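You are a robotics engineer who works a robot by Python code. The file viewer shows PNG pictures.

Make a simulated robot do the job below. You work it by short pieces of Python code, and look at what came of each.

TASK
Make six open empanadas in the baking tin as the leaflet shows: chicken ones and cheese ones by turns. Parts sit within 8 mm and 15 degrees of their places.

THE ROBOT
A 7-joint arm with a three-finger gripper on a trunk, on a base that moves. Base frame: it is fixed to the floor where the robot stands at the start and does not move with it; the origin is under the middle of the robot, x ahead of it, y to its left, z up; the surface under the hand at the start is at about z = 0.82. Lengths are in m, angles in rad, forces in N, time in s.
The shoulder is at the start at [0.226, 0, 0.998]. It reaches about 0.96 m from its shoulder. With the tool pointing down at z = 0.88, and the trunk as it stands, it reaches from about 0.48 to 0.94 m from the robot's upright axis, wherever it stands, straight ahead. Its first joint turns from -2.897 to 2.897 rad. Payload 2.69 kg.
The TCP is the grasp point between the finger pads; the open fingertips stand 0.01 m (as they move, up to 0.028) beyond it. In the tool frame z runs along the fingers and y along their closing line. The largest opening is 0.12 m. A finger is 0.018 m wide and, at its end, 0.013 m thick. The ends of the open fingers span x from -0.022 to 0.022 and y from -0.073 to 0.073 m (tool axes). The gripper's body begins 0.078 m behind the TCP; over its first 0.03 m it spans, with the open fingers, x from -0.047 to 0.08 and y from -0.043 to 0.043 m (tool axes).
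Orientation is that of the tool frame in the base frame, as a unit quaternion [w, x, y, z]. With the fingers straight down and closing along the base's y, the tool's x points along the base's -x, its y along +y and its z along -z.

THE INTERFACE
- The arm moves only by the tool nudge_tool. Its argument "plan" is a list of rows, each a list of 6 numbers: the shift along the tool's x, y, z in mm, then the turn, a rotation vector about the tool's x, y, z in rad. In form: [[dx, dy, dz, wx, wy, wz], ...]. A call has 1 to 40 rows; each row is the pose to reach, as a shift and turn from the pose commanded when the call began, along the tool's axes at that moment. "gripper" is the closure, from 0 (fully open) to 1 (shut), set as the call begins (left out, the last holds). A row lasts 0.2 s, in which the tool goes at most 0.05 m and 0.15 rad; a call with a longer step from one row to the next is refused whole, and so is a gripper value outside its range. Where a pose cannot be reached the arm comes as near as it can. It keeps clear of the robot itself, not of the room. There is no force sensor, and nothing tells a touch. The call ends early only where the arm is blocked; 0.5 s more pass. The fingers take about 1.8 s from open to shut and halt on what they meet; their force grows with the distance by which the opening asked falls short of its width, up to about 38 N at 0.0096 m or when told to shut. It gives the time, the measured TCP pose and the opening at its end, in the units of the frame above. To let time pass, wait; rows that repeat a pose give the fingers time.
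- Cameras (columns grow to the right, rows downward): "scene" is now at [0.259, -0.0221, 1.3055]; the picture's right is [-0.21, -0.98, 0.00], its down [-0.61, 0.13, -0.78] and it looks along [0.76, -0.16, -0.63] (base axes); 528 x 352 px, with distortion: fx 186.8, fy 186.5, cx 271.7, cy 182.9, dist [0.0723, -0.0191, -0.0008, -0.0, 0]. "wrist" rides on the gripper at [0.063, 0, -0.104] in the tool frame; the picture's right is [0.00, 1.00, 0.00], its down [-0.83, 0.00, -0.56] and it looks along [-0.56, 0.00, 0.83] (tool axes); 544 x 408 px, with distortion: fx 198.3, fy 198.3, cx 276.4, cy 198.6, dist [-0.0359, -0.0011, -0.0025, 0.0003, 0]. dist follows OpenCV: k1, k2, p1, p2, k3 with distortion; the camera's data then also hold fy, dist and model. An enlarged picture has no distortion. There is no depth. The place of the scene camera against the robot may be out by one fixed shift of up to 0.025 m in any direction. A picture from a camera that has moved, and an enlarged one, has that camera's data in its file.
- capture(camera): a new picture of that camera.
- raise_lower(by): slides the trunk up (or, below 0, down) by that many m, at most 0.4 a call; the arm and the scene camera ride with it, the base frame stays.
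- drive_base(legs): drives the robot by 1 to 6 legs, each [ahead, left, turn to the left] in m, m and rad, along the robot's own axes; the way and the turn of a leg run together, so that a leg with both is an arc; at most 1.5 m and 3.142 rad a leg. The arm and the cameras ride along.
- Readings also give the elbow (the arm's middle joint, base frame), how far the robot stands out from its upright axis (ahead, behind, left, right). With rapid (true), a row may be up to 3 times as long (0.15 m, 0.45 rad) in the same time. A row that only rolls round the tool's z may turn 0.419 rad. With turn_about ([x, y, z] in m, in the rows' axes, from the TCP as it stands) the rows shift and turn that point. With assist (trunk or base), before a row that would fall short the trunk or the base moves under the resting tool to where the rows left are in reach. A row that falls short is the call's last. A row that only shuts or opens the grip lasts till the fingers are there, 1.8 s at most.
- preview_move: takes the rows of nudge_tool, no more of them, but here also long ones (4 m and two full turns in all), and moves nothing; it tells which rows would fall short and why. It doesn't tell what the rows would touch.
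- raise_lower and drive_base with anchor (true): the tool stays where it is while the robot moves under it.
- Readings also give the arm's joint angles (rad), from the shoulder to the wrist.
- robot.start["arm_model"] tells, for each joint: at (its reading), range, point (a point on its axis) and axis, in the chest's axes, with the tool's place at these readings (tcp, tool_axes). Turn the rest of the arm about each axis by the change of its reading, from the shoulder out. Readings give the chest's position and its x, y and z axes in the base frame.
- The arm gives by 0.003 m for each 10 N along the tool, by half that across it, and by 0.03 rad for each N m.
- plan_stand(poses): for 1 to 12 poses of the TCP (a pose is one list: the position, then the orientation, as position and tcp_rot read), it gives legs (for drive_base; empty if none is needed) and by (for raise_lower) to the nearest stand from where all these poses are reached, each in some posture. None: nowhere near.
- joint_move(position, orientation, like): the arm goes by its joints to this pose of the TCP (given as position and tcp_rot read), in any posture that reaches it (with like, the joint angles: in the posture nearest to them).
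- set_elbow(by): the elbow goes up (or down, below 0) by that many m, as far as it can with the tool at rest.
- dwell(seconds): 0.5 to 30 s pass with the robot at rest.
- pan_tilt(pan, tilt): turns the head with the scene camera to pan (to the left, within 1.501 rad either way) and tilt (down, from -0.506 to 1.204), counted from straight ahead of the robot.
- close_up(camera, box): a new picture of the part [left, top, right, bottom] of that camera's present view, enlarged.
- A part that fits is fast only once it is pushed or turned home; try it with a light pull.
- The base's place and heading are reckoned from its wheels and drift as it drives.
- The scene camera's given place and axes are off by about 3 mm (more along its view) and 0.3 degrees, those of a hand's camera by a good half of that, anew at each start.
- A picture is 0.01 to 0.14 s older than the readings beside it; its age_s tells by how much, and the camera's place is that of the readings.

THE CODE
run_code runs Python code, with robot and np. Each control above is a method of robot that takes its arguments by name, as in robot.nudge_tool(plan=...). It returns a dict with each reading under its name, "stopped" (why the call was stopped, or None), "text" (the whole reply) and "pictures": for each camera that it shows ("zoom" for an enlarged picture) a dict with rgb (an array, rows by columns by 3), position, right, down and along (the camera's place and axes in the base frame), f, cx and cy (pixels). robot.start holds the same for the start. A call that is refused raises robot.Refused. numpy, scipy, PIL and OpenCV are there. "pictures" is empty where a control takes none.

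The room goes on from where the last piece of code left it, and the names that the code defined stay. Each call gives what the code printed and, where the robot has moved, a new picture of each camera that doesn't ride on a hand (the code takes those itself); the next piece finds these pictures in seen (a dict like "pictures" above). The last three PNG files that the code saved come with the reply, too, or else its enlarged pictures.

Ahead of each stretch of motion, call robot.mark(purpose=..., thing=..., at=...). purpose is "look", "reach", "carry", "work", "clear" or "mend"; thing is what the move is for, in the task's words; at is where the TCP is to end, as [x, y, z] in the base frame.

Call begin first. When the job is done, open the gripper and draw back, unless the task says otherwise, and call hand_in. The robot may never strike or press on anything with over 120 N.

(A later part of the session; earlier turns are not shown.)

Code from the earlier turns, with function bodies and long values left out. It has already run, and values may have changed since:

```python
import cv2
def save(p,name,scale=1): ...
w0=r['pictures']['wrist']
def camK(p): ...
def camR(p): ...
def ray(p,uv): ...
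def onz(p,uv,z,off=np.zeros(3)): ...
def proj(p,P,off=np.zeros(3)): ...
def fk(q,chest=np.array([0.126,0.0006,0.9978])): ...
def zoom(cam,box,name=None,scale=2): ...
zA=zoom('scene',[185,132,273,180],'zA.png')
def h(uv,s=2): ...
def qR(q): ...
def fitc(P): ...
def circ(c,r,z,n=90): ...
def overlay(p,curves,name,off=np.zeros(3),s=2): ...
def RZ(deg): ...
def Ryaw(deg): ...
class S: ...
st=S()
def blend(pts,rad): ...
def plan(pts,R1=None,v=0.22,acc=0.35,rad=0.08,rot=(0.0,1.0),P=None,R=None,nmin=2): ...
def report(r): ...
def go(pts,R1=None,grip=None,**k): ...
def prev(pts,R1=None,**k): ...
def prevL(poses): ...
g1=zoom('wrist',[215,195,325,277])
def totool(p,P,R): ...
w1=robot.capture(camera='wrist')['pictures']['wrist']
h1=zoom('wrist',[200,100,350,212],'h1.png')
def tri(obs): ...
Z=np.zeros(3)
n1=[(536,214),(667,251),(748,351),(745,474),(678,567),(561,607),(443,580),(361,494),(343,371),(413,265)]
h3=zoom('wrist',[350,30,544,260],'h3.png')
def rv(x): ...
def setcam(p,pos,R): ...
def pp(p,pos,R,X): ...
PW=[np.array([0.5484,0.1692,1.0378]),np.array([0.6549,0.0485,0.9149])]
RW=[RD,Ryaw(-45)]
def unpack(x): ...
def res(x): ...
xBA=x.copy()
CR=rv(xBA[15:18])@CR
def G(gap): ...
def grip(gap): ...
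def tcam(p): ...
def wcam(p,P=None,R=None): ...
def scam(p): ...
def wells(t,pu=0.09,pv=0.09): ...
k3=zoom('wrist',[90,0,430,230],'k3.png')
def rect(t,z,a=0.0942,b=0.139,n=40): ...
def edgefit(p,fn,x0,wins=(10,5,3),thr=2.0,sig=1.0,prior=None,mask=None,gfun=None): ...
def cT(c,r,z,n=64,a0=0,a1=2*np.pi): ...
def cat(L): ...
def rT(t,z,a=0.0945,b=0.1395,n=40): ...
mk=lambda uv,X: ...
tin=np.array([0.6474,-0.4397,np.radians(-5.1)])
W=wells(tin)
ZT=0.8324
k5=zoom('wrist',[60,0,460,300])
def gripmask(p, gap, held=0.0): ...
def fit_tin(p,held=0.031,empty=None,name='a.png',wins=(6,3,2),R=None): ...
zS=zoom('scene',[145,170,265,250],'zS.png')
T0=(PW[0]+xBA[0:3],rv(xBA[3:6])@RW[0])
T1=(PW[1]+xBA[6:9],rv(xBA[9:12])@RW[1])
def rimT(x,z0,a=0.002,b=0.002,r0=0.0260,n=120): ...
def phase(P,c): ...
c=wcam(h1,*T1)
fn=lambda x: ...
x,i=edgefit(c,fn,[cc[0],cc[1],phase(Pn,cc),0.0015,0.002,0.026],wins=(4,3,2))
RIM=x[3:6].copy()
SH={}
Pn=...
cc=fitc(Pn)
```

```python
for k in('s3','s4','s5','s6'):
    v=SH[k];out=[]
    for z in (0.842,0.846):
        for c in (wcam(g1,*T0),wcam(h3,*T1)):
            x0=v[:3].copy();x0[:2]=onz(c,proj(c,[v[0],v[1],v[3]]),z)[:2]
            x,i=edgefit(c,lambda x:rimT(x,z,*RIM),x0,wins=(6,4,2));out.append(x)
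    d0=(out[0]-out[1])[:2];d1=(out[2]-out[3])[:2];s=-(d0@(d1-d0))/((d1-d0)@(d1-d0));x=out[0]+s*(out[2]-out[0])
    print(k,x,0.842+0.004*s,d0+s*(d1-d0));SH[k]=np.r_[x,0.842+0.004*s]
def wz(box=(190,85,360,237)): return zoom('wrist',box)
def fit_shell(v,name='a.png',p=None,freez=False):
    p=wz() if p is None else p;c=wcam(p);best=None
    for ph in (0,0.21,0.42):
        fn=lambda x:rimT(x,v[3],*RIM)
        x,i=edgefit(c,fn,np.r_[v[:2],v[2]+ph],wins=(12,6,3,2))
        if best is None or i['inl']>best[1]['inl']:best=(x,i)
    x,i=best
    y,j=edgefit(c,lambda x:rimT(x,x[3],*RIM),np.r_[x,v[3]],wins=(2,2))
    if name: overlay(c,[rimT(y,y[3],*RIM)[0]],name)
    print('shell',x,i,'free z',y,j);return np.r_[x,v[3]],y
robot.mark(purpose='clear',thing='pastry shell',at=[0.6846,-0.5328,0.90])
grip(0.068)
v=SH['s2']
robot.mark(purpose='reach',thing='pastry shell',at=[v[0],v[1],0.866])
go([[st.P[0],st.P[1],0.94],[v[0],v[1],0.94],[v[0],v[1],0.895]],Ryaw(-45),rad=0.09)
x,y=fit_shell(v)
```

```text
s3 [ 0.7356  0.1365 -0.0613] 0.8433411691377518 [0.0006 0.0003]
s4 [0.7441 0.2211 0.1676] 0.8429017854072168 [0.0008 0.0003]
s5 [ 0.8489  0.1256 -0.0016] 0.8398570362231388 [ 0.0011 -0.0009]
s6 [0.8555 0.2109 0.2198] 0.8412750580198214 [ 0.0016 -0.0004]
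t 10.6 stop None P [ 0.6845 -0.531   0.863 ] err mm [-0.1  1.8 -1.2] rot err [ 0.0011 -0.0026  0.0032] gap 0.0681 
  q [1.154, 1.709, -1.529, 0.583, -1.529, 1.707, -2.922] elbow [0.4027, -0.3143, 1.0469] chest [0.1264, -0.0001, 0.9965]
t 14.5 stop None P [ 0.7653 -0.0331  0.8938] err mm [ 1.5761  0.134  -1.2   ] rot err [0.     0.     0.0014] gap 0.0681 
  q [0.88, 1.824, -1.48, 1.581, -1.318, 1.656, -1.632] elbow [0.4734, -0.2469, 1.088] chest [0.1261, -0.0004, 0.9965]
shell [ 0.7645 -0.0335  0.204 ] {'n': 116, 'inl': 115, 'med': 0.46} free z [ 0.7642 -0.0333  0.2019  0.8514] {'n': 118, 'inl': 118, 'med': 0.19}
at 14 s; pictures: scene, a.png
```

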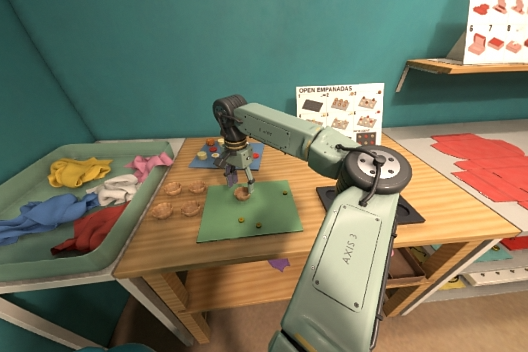

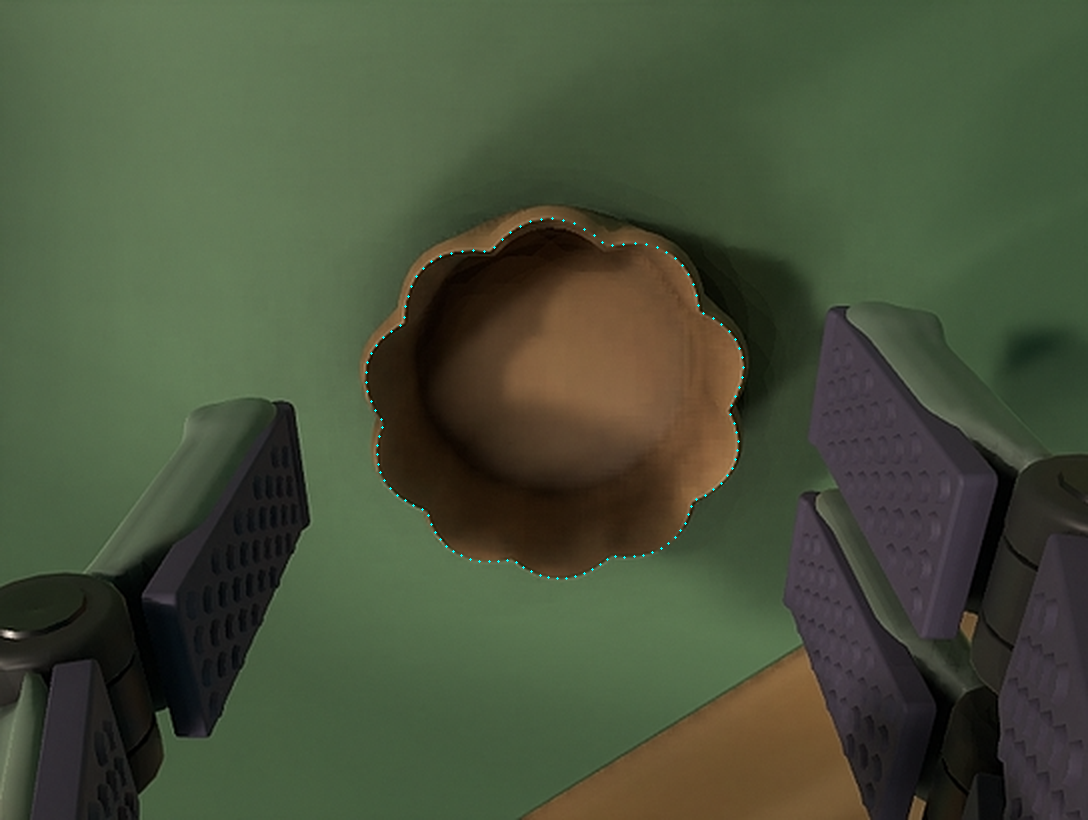

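```python
def inhand_shell(name=None):
    p=wz();c=tcam(p);best=None
    # tool frame: rim near z=0.0152
    for ph in (0,0.16,0.32,0.48):
        x,i=edgefit(c,lambda x:rimT(x,0.0152,*RIM),[0,0,ph],wins=(12,6,3,2))
        if best is None or i['inl']>best[1]['inl']:best=(x,i)
    def fn(x):
        X,T=rimT([0,0,x[2]],0,*RIM);Rr=rv([x[4],x[5],0]);return X@Rr.T+[x[0],x[1],x[3]],T@Rr.T
    y,j=edgefit(c,fn,np.r_[best[0],0.0152,0,0],wins=(3,2,2))
    if name: overlay(c,[fn(y)[0]],name)
    print('in hand',y,j);return y
def pick_shell(y):
    go([[y[0],y[1],st.P[2]-0.012],[y[0],y[1],y[3]+0.0152]],v=0.10,acc=0.2)
    grip(0.051);return inhand_shell('b.png')
def carry_shell(k,ih,yaw=-55):
    R=Ryaw(yaw);w=W[k]-(R@np.array([ih[0],ih[1],0]))[:2]
    robot.mark(purpose='carry',thing='pastry shell',at=[w[0],w[1],0.864])
    go([[st.P[0],st.P[1],0.945],[w[0],w[1],0.945],[w[0],w[1],0.888]],R,rad=0.08)
    ih=inhand_shell();p=zoom('wrist',[40,0,500,300]);x=fit_tin(p,empty=empty)
    c=st.P+st.R@np.array([ih[0],ih[1],ih[3]]);d=wells(x[:3])[k]-c[:2]
    tgt=np.r_[st.P[:2]+d,x[3]-0.009+0.0256+ih[3]];print('correction mm',d*1000,'target',tgt);return tgt
empty=['FL','FM','NL','NM','NR']
ih=pick_shell(y)
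tgt=carry_shell('FM',ih)
```

```text
t 15.5 stop None P [ 0.7643 -0.0334  0.867 ] err mm [ 0.0668 -0.1023  0.4439] rot err [-0.0026 -0.0011  0.0014] gap 0.0681 
  q [0.885, 1.791, -1.511, 1.611, -1.351, 1.62, -1.62] elbow [0.4762, -0.2467, 1.0785] chest [0.1261, -0.0003, 0.9965]
t 16.3 stop None P [ 0.7642 -0.0335  0.8672] err mm [-0.0332 -0.2023  0.6439] rot err [-0.0026 -0.0011  0.0014] gap 0.0569 
  q [0.885, 1.791, -1.511, 1.611, -1.351, 1.62, -1.62] elbow [0.4754, -0.2494, 1.0747] chest [0.1261, -0.0003, 0.9965]
in hand [-0.0015  0.0004  0.2743  0.0161  0.0009  0.0064] {'n': 116, 'inl': 114, 'med': 0.03}
t 19.8 stop None P [ 0.6921 -0.443   0.8852] err mm [ 1.0721 -0.2453 -2.8   ] rot err [ 0.0018 -0.0009  0.0013] gap 0.0569 
  q [1.304, 1.745, -1.489, 1.066, -1.452, 1.726, -2.403] elbow [0.3526, -0.3312, 1.0627] chest [0.1261, -0.0003, 0.9965]
in hand [-0.0015  0.0004  0.2738  0.0161  0.0019  0.0047] {'n': 118, 'inl': 114, 'med': 0.05}
tin [ 0.6459 -0.4392 -0.0931  0.8333] -5.34 {'n': 351, 'inl': 344, 'med': 0.25}
correction mm [-1.5439  0.3534] target [ 0.6895 -0.4424  0.8659]
at 20 s; pictures: scene, b.png, a.png
```

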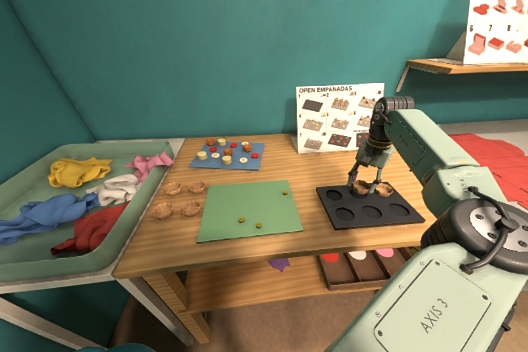

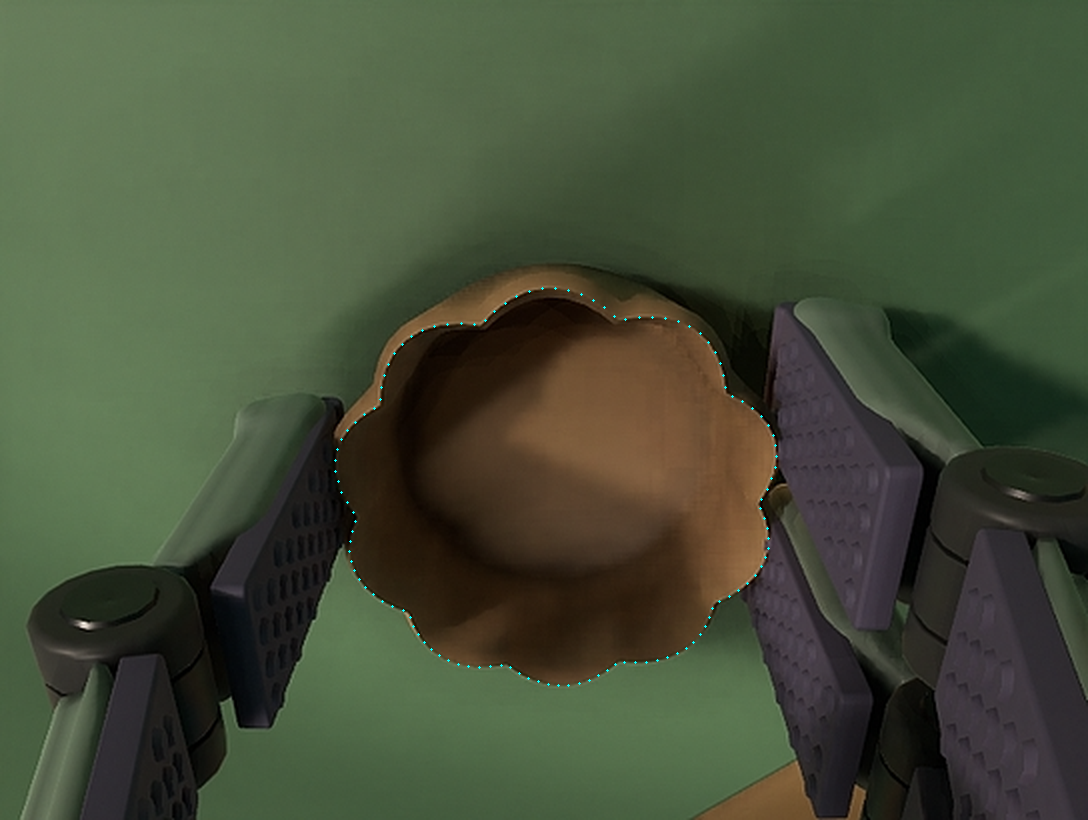

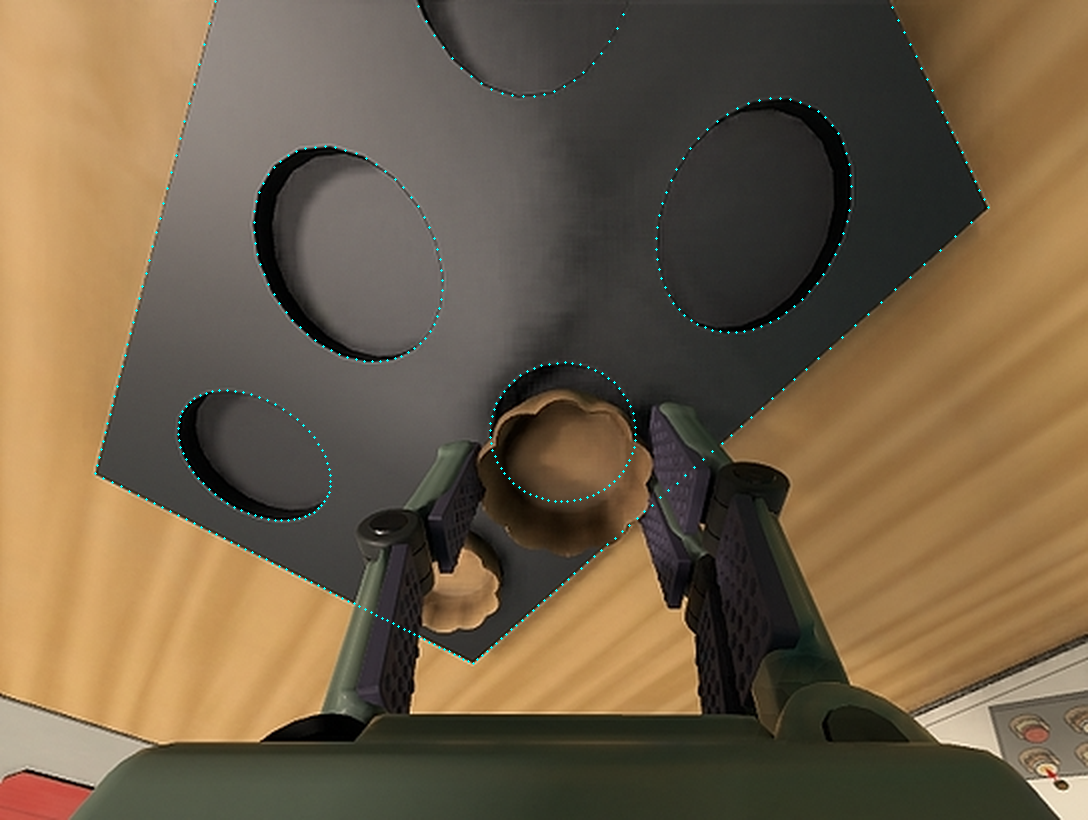

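```python
def place_shell(k,tgt):
    go([[tgt[0],tgt[1],st.P[2]-0.008],tgt],v=0.08,acc=0.15)
    ih=inhand_shell();p=zoom('wrist',[40,0,500,300]);x=fit_tin(p,empty=empty,name='c.png')
    c=st.P+st.R@np.array([ih[0],ih[1],ih[3]]);d=wells(x[:3])[k]-c[:2];print('seat: off mm',d*1000,'rim above tin',c[2]-x[3])
    assert np.linalg.norm(d)<0.003 and c[2]-x[3]<0.019 and np.hypot(ih[4],ih[5])<0.06
    robot.mark(purpose='clear',thing='pastry shell',at=[st.P[0],st.P[1],0.90])
    grip(0.068);empty.remove(k)
def reach_shell(k,yaw=-40):
    v=SH[k];robot.mark(purpose='reach',thing='pastry shell',at=[v[0],v[1],v[3]+0.0152])
    go([[st.P[0],st.P[1],0.94],[v[0],v[1],0.94],[v[0],v[1],v[3]+0.045]],Ryaw(yaw),rad=0.08)
    return fit_shell(v)[1]
SH['s5'][:]=[0.8455,0.1262,0,0.843];SH['s6'][:]=[0.8535,0.2108,0.22,0.843]
place_shell('FM',tgt)
y=reach_shell('s3')
```

```text
t 20.8 stop None P [ 0.6899 -0.442   0.8642] err mm [ 0.4161  0.4012 -1.7472] rot err [ 0.0018 -0.0009  0.0013] gap 0.0569 
  q [1.321, 1.717, -1.503, 1.103, -1.468, 1.696, -2.389] elbow [0.3496, -0.338, 1.0524] chest [0.1261, -0.0003, 0.9965]
in hand [-0.0015  0.0005  0.2735  0.016   0.0021  0.0052] {'n': 119, 'inl': 116, 'med': 0.04}
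tin [ 0.6469 -0.4393 -0.0923  0.8333] -5.29 {'n': 328, 'inl': 323, 'med': 0.25}
seat: off mm [ 1.0192 -0.1007] rim above tin 0.01669047925412248
t 21.6 stop None P [ 0.6901 -0.4419  0.8641] err mm [ 0.6161  0.5012 -1.8472] rot err [ 0.0018 -0.0009  0.0013] gap 0.0674 
  q [1.321, 1.717, -1.503, 1.103, -1.466, 1.696, -2.389] elbow [0.3496, -0.338, 1.0524] chest [0.1261, -0.0003, 0.9965]
t 25.9 stop None P [0.7372 0.137  0.8889] err mm [1.6255 0.5139 0.5588] rot err [-0.0012  0.0026  0.0021] gap 0.0674 
  q [0.585, 1.859, -1.517, 1.634, -1.279, 1.609, -1.382] elbow [0.533, -0.1607, 1.1012] chest [0.1261, -0.0003, 0.9968]
shell [ 0.7351  0.137  -0.0596] {'n': 119, 'inl': 110, 'med': 0.25} free z [ 0.7352  0.137  -0.0602  0.843 ] {'n': 117, 'inl': 107, 'med': 0.2}
at 26 s; pictures: scene, c.png, a.png
```

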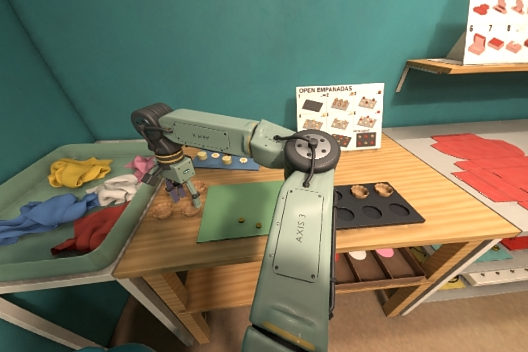

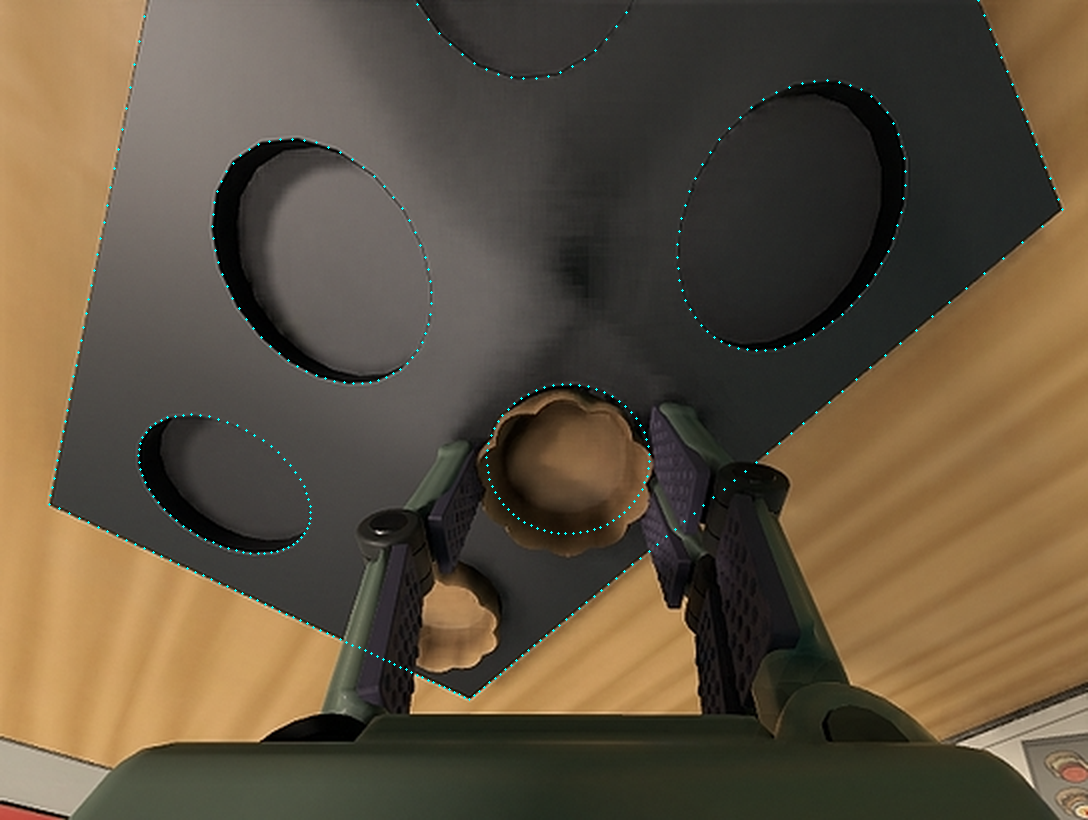

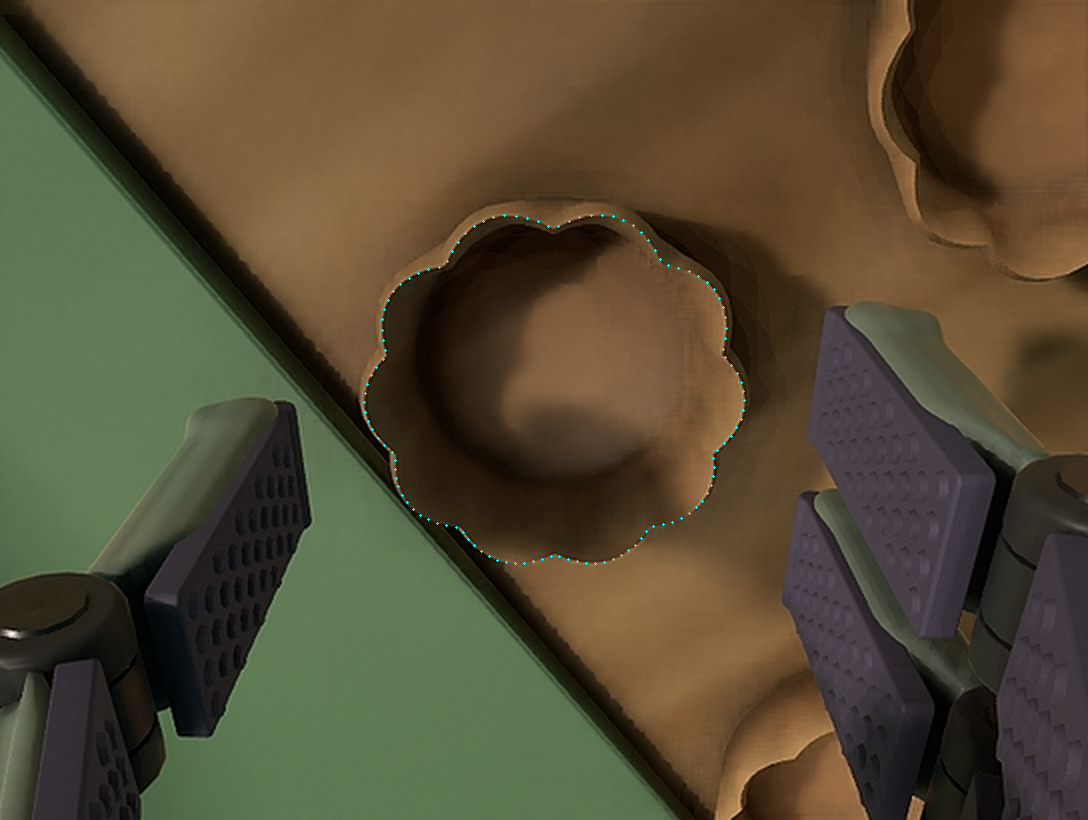

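```python
tin=np.array([0.6473,-0.4397,np.radians(-5.3)]);W=wells(tin);ZT=0.833
def carry_shell(k,ih,yaw=-55):
    R=Ryaw(yaw);w=W[k]-(R@np.array([ih[0],ih[1],0]))[:2]
    robot.mark(purpose='carry',thing='pastry shell',at=[w[0],w[1],0.864])
    go([[st.P[0],st.P[1],0.945],[w[0],w[1],0.945],[w[0],w[1],0.888]],R,rad=0.08)
    ih=inhand_shell();p=zoom('wrist',[40,0,500,300]);x=fit_tin(p,empty=empty)
    c=st.P+st.R@np.array([ih[0],ih[1],ih[3]]);d=wells(x[:3])[k]-c[:2]
    tgt=np.r_[st.P[:2]+0.6*d,x[3]-0.009+0.0254+ih[3]];print('correction mm',d*1000,'target',tgt);return tgt
ih=pick_shell(y)
tgt=carry_shell('NR',ih,-60)
```

```text
t 26.9 stop None P [0.736  0.1358 0.8566] err mm [ 0.7844 -1.1746 -1.6266] rot err [-0.0012  0.0026  0.0021] gap 0.0674 
  q [0.586, 1.822, -1.555, 1.663, -1.318, 1.567, -1.368] elbow [0.5371, -0.1645, 1.0876] chest [0.1261, -0.0003, 0.9968]
t 27.7 stop None P [0.7359 0.1358 0.8569] err mm [ 0.6844 -1.1746 -1.3266] rot err [-0.0012  0.0026  0.0021] gap 0.0568 
  q [0.586, 1.824, -1.555, 1.663, -1.318, 1.567, -1.368] elbow [0.5371, -0.1645, 1.0876] chest [0.1261, -0.0003, 0.9968]
in hand [-0.0003  0.0002 -0.0138  0.015  -0.0012  0.0072] {'n': 119, 'inl': 114, 'med': 0.24}
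t 32.4 stop None P [ 0.5955 -0.525   0.8881] err mm [ 1.6575 -0.0305  0.1   ] rot err [-0.0052  0.003  -0.    ] gap 0.0568 
  q [1.508, 1.752, -1.499, 1.086, -1.447, 1.721, -2.503] elbow [0.2809, -0.3506, 1.0656] chest [0.1262, 0.0006, 0.9981]
in hand [-0.0004  0.0002 -0.0149  0.0151 -0.0057  0.0066] {'n': 119, 'inl': 112, 'med': 0.19}
tin [ 0.6471 -0.4397 -0.09    0.8334] -5.15 {'n': 146, 'inl': 146, 'med': 0.24}
correction mm [-0.0412 -0.0399] target [ 0.5938 -0.525   0.8649]
at 32 s; pictures: scene, b.png, a.png
```

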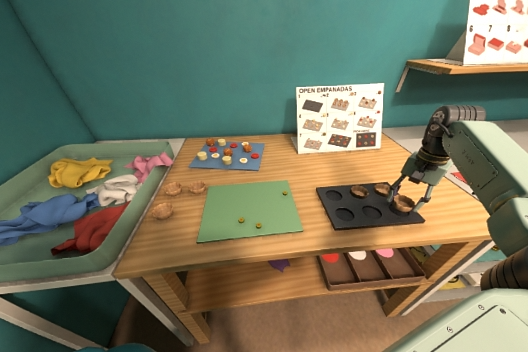

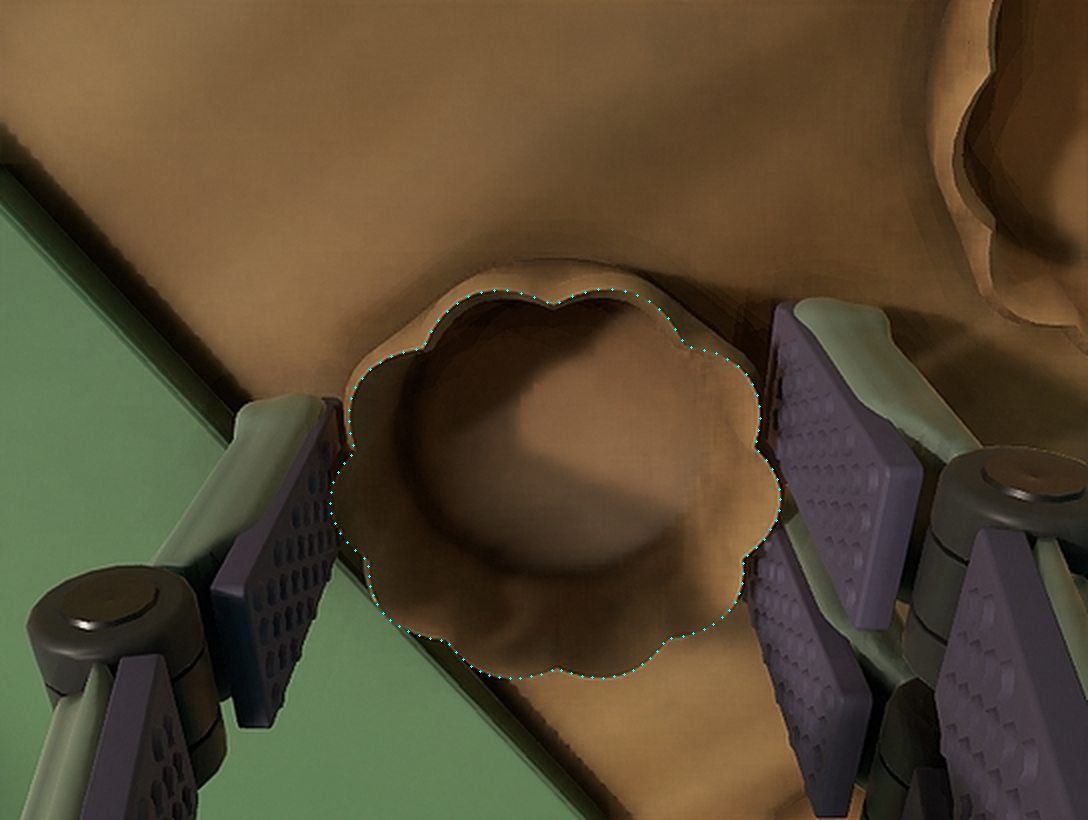

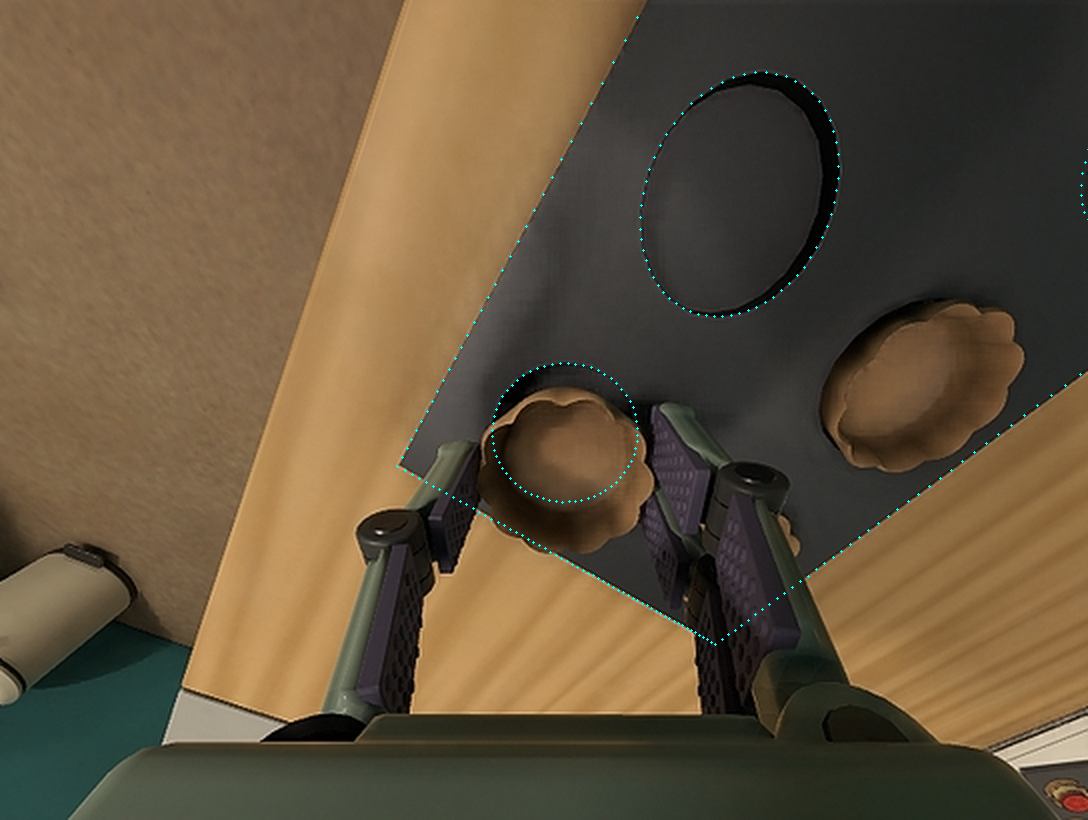

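```python
zT=zoom('scene',[70,130,220,285],'zT.png')
zU=zoom('scene',[110,215,440,352],'zU.png')
save(w0,'w0.png',2)
```

```text
at 32 s; pictures: zT.png, zU.png, w0.png
```

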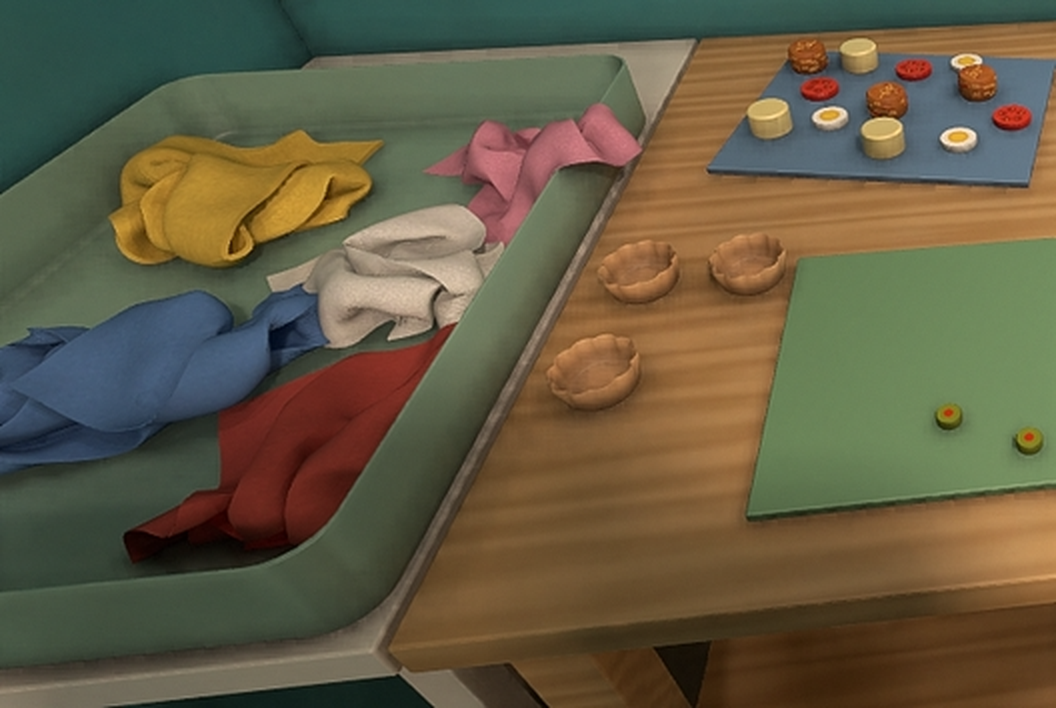

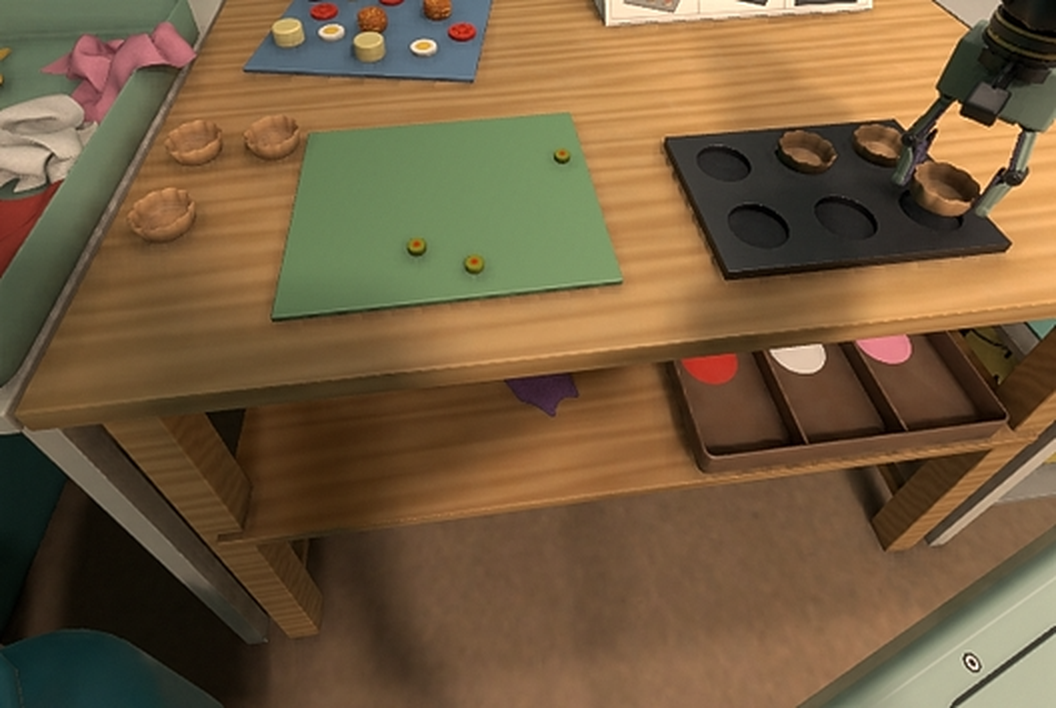

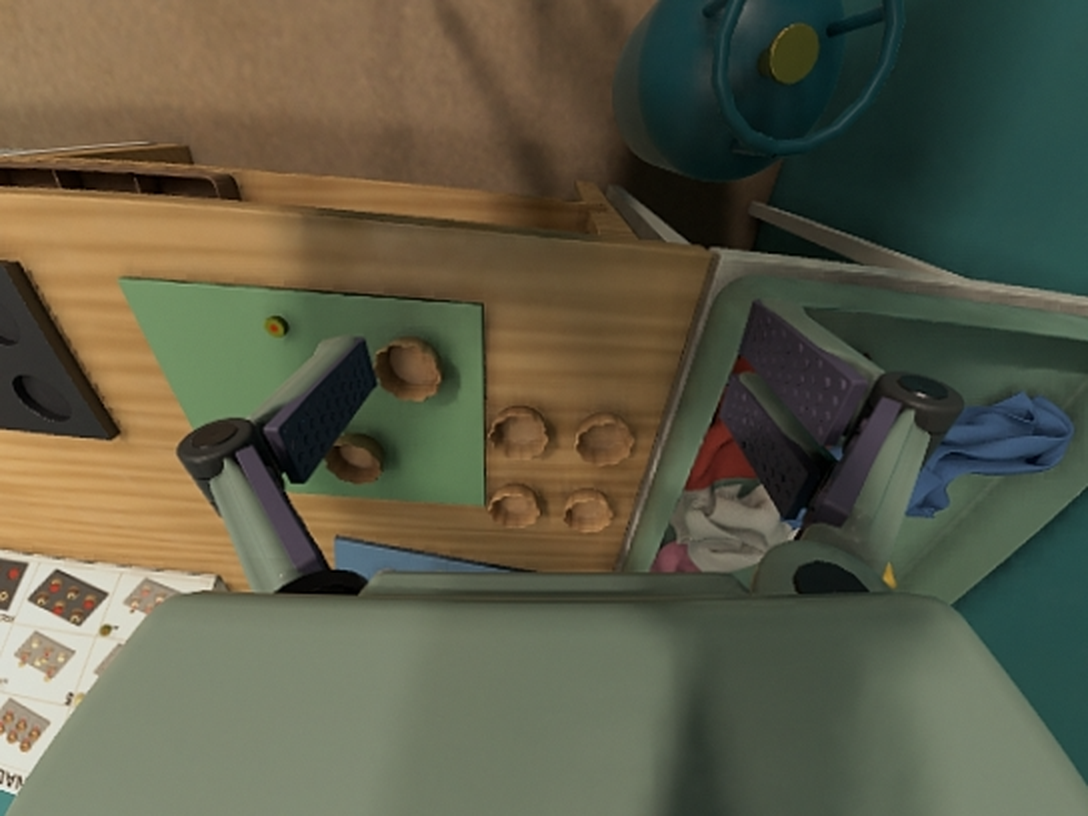

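```python
c0=wcam(w0,*T0)
for z in (0.86,0.88,0.90,0.92):
    print(z,onz(scam(zT),h([(340,510),(455,325),(555,172),(635,150)]),z)[:,:2].ravel(),'|',onz(c0,h([(715,420),(682,492),(660,550)]),z)[:,:2].ravel())
for z in (0.3,0.4,0.5,0.6):
    print(z,onz(scam(zU),h([(240,540),(700,484)]),z)[:,:2].ravel(),'|',onz(c0,h([(580,203),(250,173)]),z)[:,:2].ravel())
print('legs',onz(scam(zU),h([(290,637),(318,634),(885,552),(260,643)]),0.0))
print('edge',onz(scam(zU),h([(18,415),(500,360),(1050,300)]),0.819),onz(c0,h([(708,250),(20,193)]),0.819))
print('bottle',tri([(c0,h((795,53)),Z),(wcam(w1,*T1),h((795,53)),Z)])[1],onz(c0,h((795,53)),0.5),onz(c0,h([(612,100),(720,180),(640,160)]),0.05))
```

```text
0.86 [0.6337 0.3264 0.7845 0.314  0.9749 0.2941 0.9977 0.2324] | [0.6992 0.3147 0.7924 0.3024 0.891  0.2953]
0.88 [0.6165 0.3098 0.7603 0.298  0.9418 0.279  0.9635 0.2201] | [0.6841 0.3043 0.7706 0.2929 0.8622 0.2863]
0.9 [0.5992 0.2932 0.736  0.282  0.9086 0.264  0.9293 0.2079] | [0.6689 0.2939 0.7489 0.2834 0.8335 0.2773]
0.92 [0.5819 0.2767 0.7117 0.266  0.8755 0.2489 0.8952 0.1957] | [0.6537 0.2835 0.7271 0.2739 0.8047 0.2683]
0.3 [ 0.6406  0.2798  0.5738 -0.3726] | [ 0.5988  0.2215  0.5413 -0.4067]
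0.4 [ 0.6023  0.2484  0.5423 -0.3381] | [ 0.5853  0.2151  0.5346 -0.3384]
0.5 [ 0.5641  0.2171  0.5108 -0.3036] | [ 0.5718  0.2088  0.5279 -0.2701]
0.6 [ 0.5259  0.1858  0.4793 -0.269 ] | [ 0.5583  0.2025  0.5212 -0.2019]
legs [[ 0.5939  0.2765  0.    ]
 [ 0.5883  0.2321  0.    ]
 [ 0.4952 -0.7496  0.    ]
 [ 0.5962  0.3235  0.    ]]
edge [[ 0.5643  0.2927  0.819 ]
 [ 0.5319 -0.0741  0.819 ]
 [ 0.486  -0.5636  0.819 ]] [[ 0.5618  0.2915  0.819 ]
 [ 0.512  -0.2508  0.819 ]]
bottle [54.48, 54.48] [0.3926 0.4748 0.5   ] [[0.4202 0.3007 0.05  ]
 [0.5774 0.5791 0.05  ]
 [0.5373 0.3769 0.05  ]]
at 32 s; pictures: none, as the robot has not moved
```

```python
place_shell('NR',tgt)
y=reach_shell('s5',-45)
w5=wcam(robot.capture(camera='wrist')['pictures']['wrist']);save(w5,'w5.png',2)
```

```text
t 33.4 stop None P [ 0.5937 -0.525   0.8647] err mm [-0.1177 -0.0065 -0.1992] rot err [-0.0017  0.001   0.0017] gap 0.0568 
  q [1.517, 1.723, -1.515, 1.105, -1.463, 1.689, -2.498] elbow [0.2784, -0.3522, 1.0561] chest [0.1261, 0.0005, 0.9981]
in hand [-0.0004  0.0002 -0.0148  0.0151 -0.0036  0.0044] {'n': 118, 'inl': 113, 'med': 0.2}
tin [ 0.6471 -0.4389 -0.0898  0.8326] -5.14 {'n': 127, 'inl': 127, 'med': 0.24}
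seat: off mm [0.0147 0.7019] rim above tin 0.017193147619253057
t 34.1 stop None P [ 0.5936 -0.5249  0.8648] err mm [-0.2177  0.0935 -0.0992] rot err [-0.0035  0.002   0.0017] gap 0.0678 
  q [1.518, 1.723, -1.515, 1.107, -1.464, 1.689, -2.496] elbow [0.2784, -0.3522, 1.0561] chest [0.1261, 0.0006, 0.9981]
t 38.8 stop None P [0.8454 0.1243 0.8874] err mm [-0.1 -1.9 -0.6] rot err [ 0.0029 -0.0034 -0.0031] gap 0.0678 
  q [0.387, 1.817, -1.593, 1.145, -1.337, 1.649, -1.588] elbow [0.5642, -0.097, 1.0851] chest [0.1264, 0.0007, 0.9989]
shell [ 0.846   0.1273 -0.0029] {'n': 118, 'inl': 110, 'med': 0.23} free z [ 0.8459  0.1274 -0.0012  0.8433] {'n': 118, 'inl': 113, 'med': 0.22}
at 39 s; pictures: scene, c.png, a.png, w5.png
```

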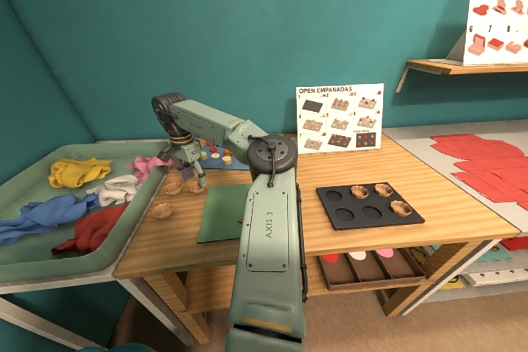

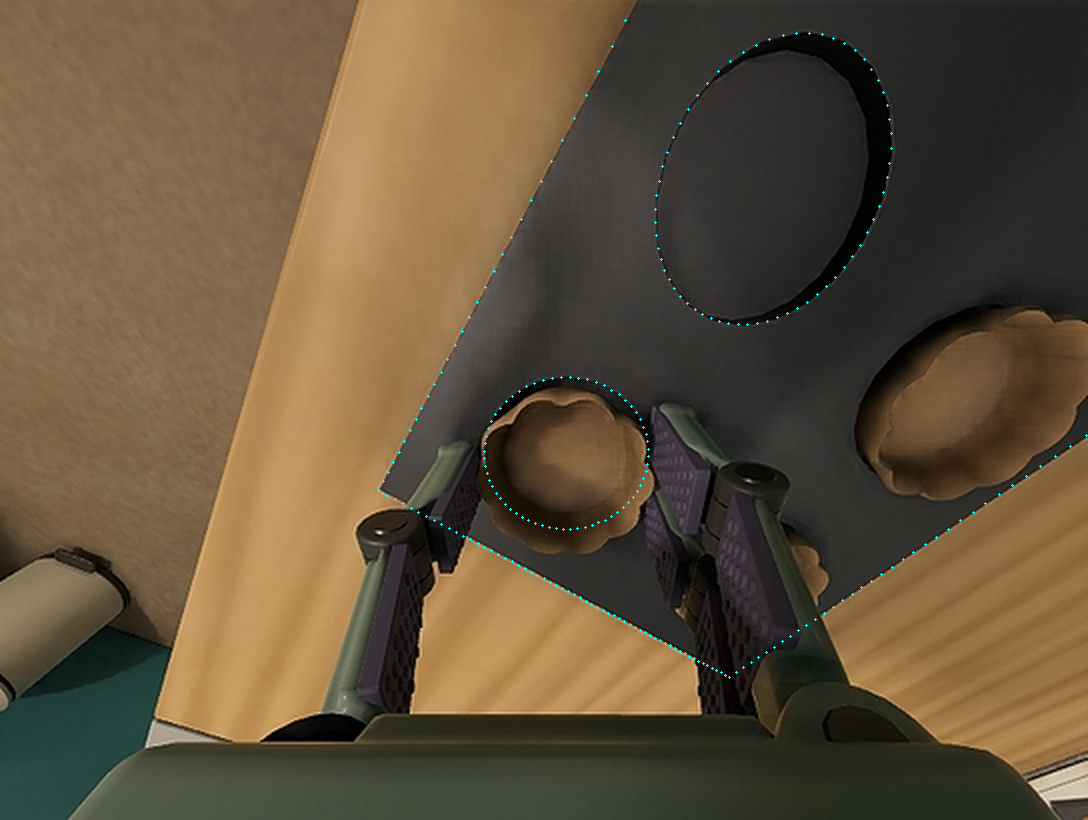

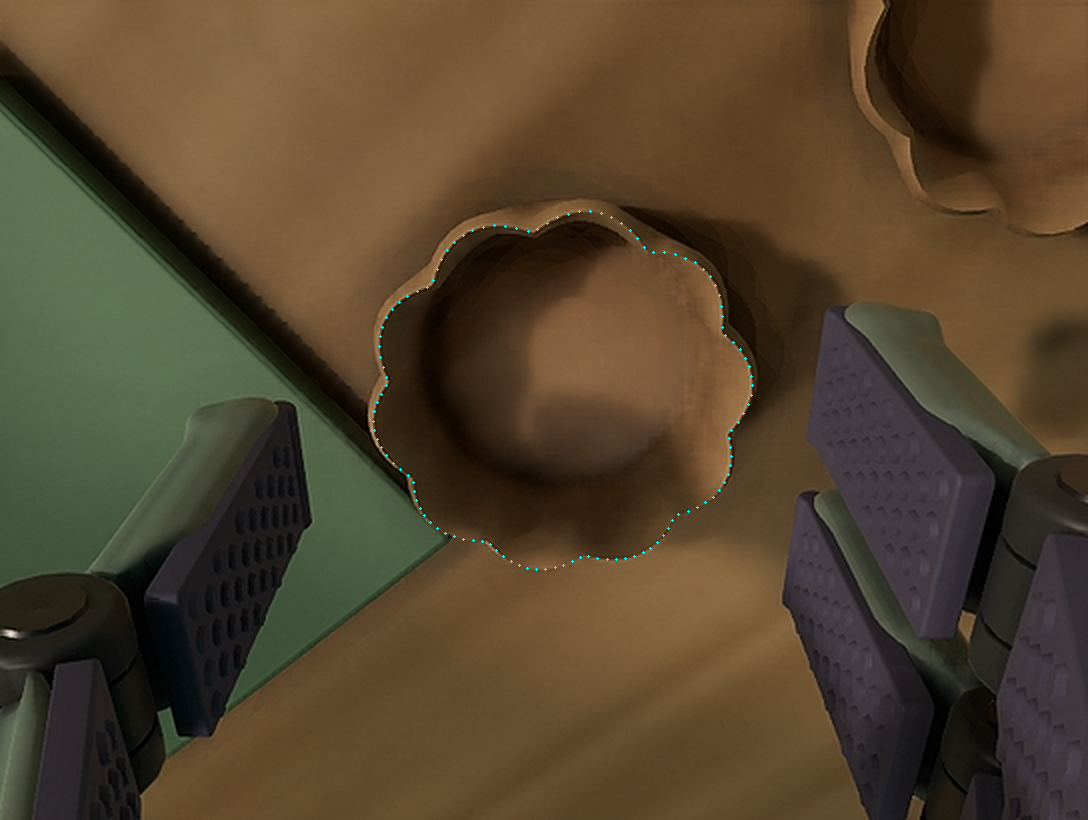

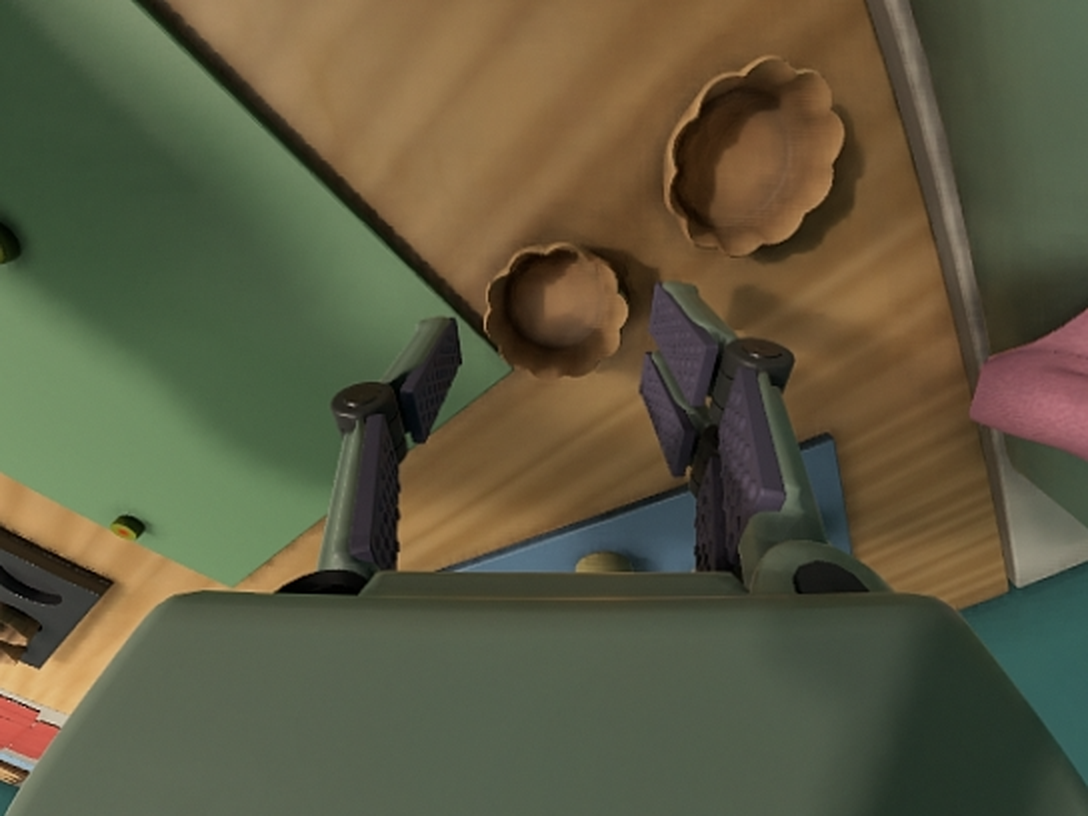

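```python
for a in [(970,416),(990,358)]:
    for b in [(641,150),(620,166)]:
        print(a,b,tri([(w5,h(a),Z),(scam(zT),h(b),Z)]))
print(tri([(w5,h((970,416)),Z),(wcam(h3,*T1),h((920,762)),Z)]))
x6,y6=fit_shell(SH['s6'],None,zoom('wrist',[310,10,450,145]))
print('blue corner',tri([(w5,h((833,441)),Z),(wcam(h3,*T1),h((697,770)),Z),(scam(zA),h((40,486)),Z)]),onz(w5,h((833,441)),0.826))
print('green corner',onz(w5,h((513,369)),0.826))
ih=pick_shell(y)
tgt=carry_shell('NM',ih,-55)
```

```text
(970, 416) (641, 150) (array([1.0235, 0.2369, 0.8438]), [0.48, 0.48])
(970, 416) (620, 166) (array([0.92  , 0.2131, 0.9021]), [10.05, 10.05])
(990, 358) (641, 150) (array([0.8655, 0.1897, 0.9396]), [8.98, 8.98])
(990, 358) (620, 166) (array([0.9675, 0.2401, 0.8636]), [1.66, 1.66])
(array([1.0173, 0.2347, 0.8479]), [0.76, 0.76])
shell [0.8537 0.2121 0.2231] {'n': 118, 'inl': 117, 'med': 0.26} free z [0.8536 0.212  0.2227 0.8434] {'n': 118, 'inl': 117, 'med': 0.2}
blue corner (array([1.0179, 0.1825, 0.8197]), [0.29, 0.4, 0.68]) [1.0104 0.1821 0.826 ]
green corner [0.8542 0.0901 0.826 ]
t 40.0 stop None P [0.8463 0.1266 0.8575] err mm [ 0.3706 -0.786  -0.9826] rot err [ 0.0029 -0.0034 -0.0031] gap 0.0678 
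  q [0.391, 1.778, -1.616, 1.168, -1.361, 1.607, -1.576] elbow [0.5624, -0.1034, 1.0692] chest [0.1264, 0.0007, 0.9989]
t 40.8 stop None P [0.8462 0.1267 0.858 ] err mm [ 0.2706 -0.686  -0.4826] rot err [ 0.0029 -0.0034 -0.0031] gap 0.0573 
  q [0.391, 1.778, -1.616, 1.168, -1.361, 1.607, -1.576] elbow [0.5624, -0.1034, 1.0692] chest [0.1264, 0.0007, 0.9989]
in hand [ 0.0005  0.0003 -0.1572  0.0154  0.0059  0.0044] {'n': 114, 'inl': 107, 'med': 0.22}
t 45.3 stop None P [ 0.6018 -0.436   0.8859] err mm [-0.6958  0.1545 -2.1   ] rot err [ 0.0053 -0.0028  0.0022] gap 0.0573 
  q [1.588, 1.745, -1.449, 1.429, -1.41, 1.716, -2.32] elbow [0.2536, -0.3549, 1.0631] chest [0.1256, -0.0014, 0.9956]
in hand [ 0.0005  0.0004 -0.1559  0.0154  0.0058  0.0044] {'n': 119, 'inl': 112, 'med': 0.21}
tin [ 0.6479 -0.4393 -0.0912  0.8336] -5.22 {'n': 266, 'inl': 264, 'med': 0.23}
correction mm [0.566  0.2921] target [ 0.6028 -0.436   0.8654]
at 45 s; pictures: scene, b.png, a.png
```

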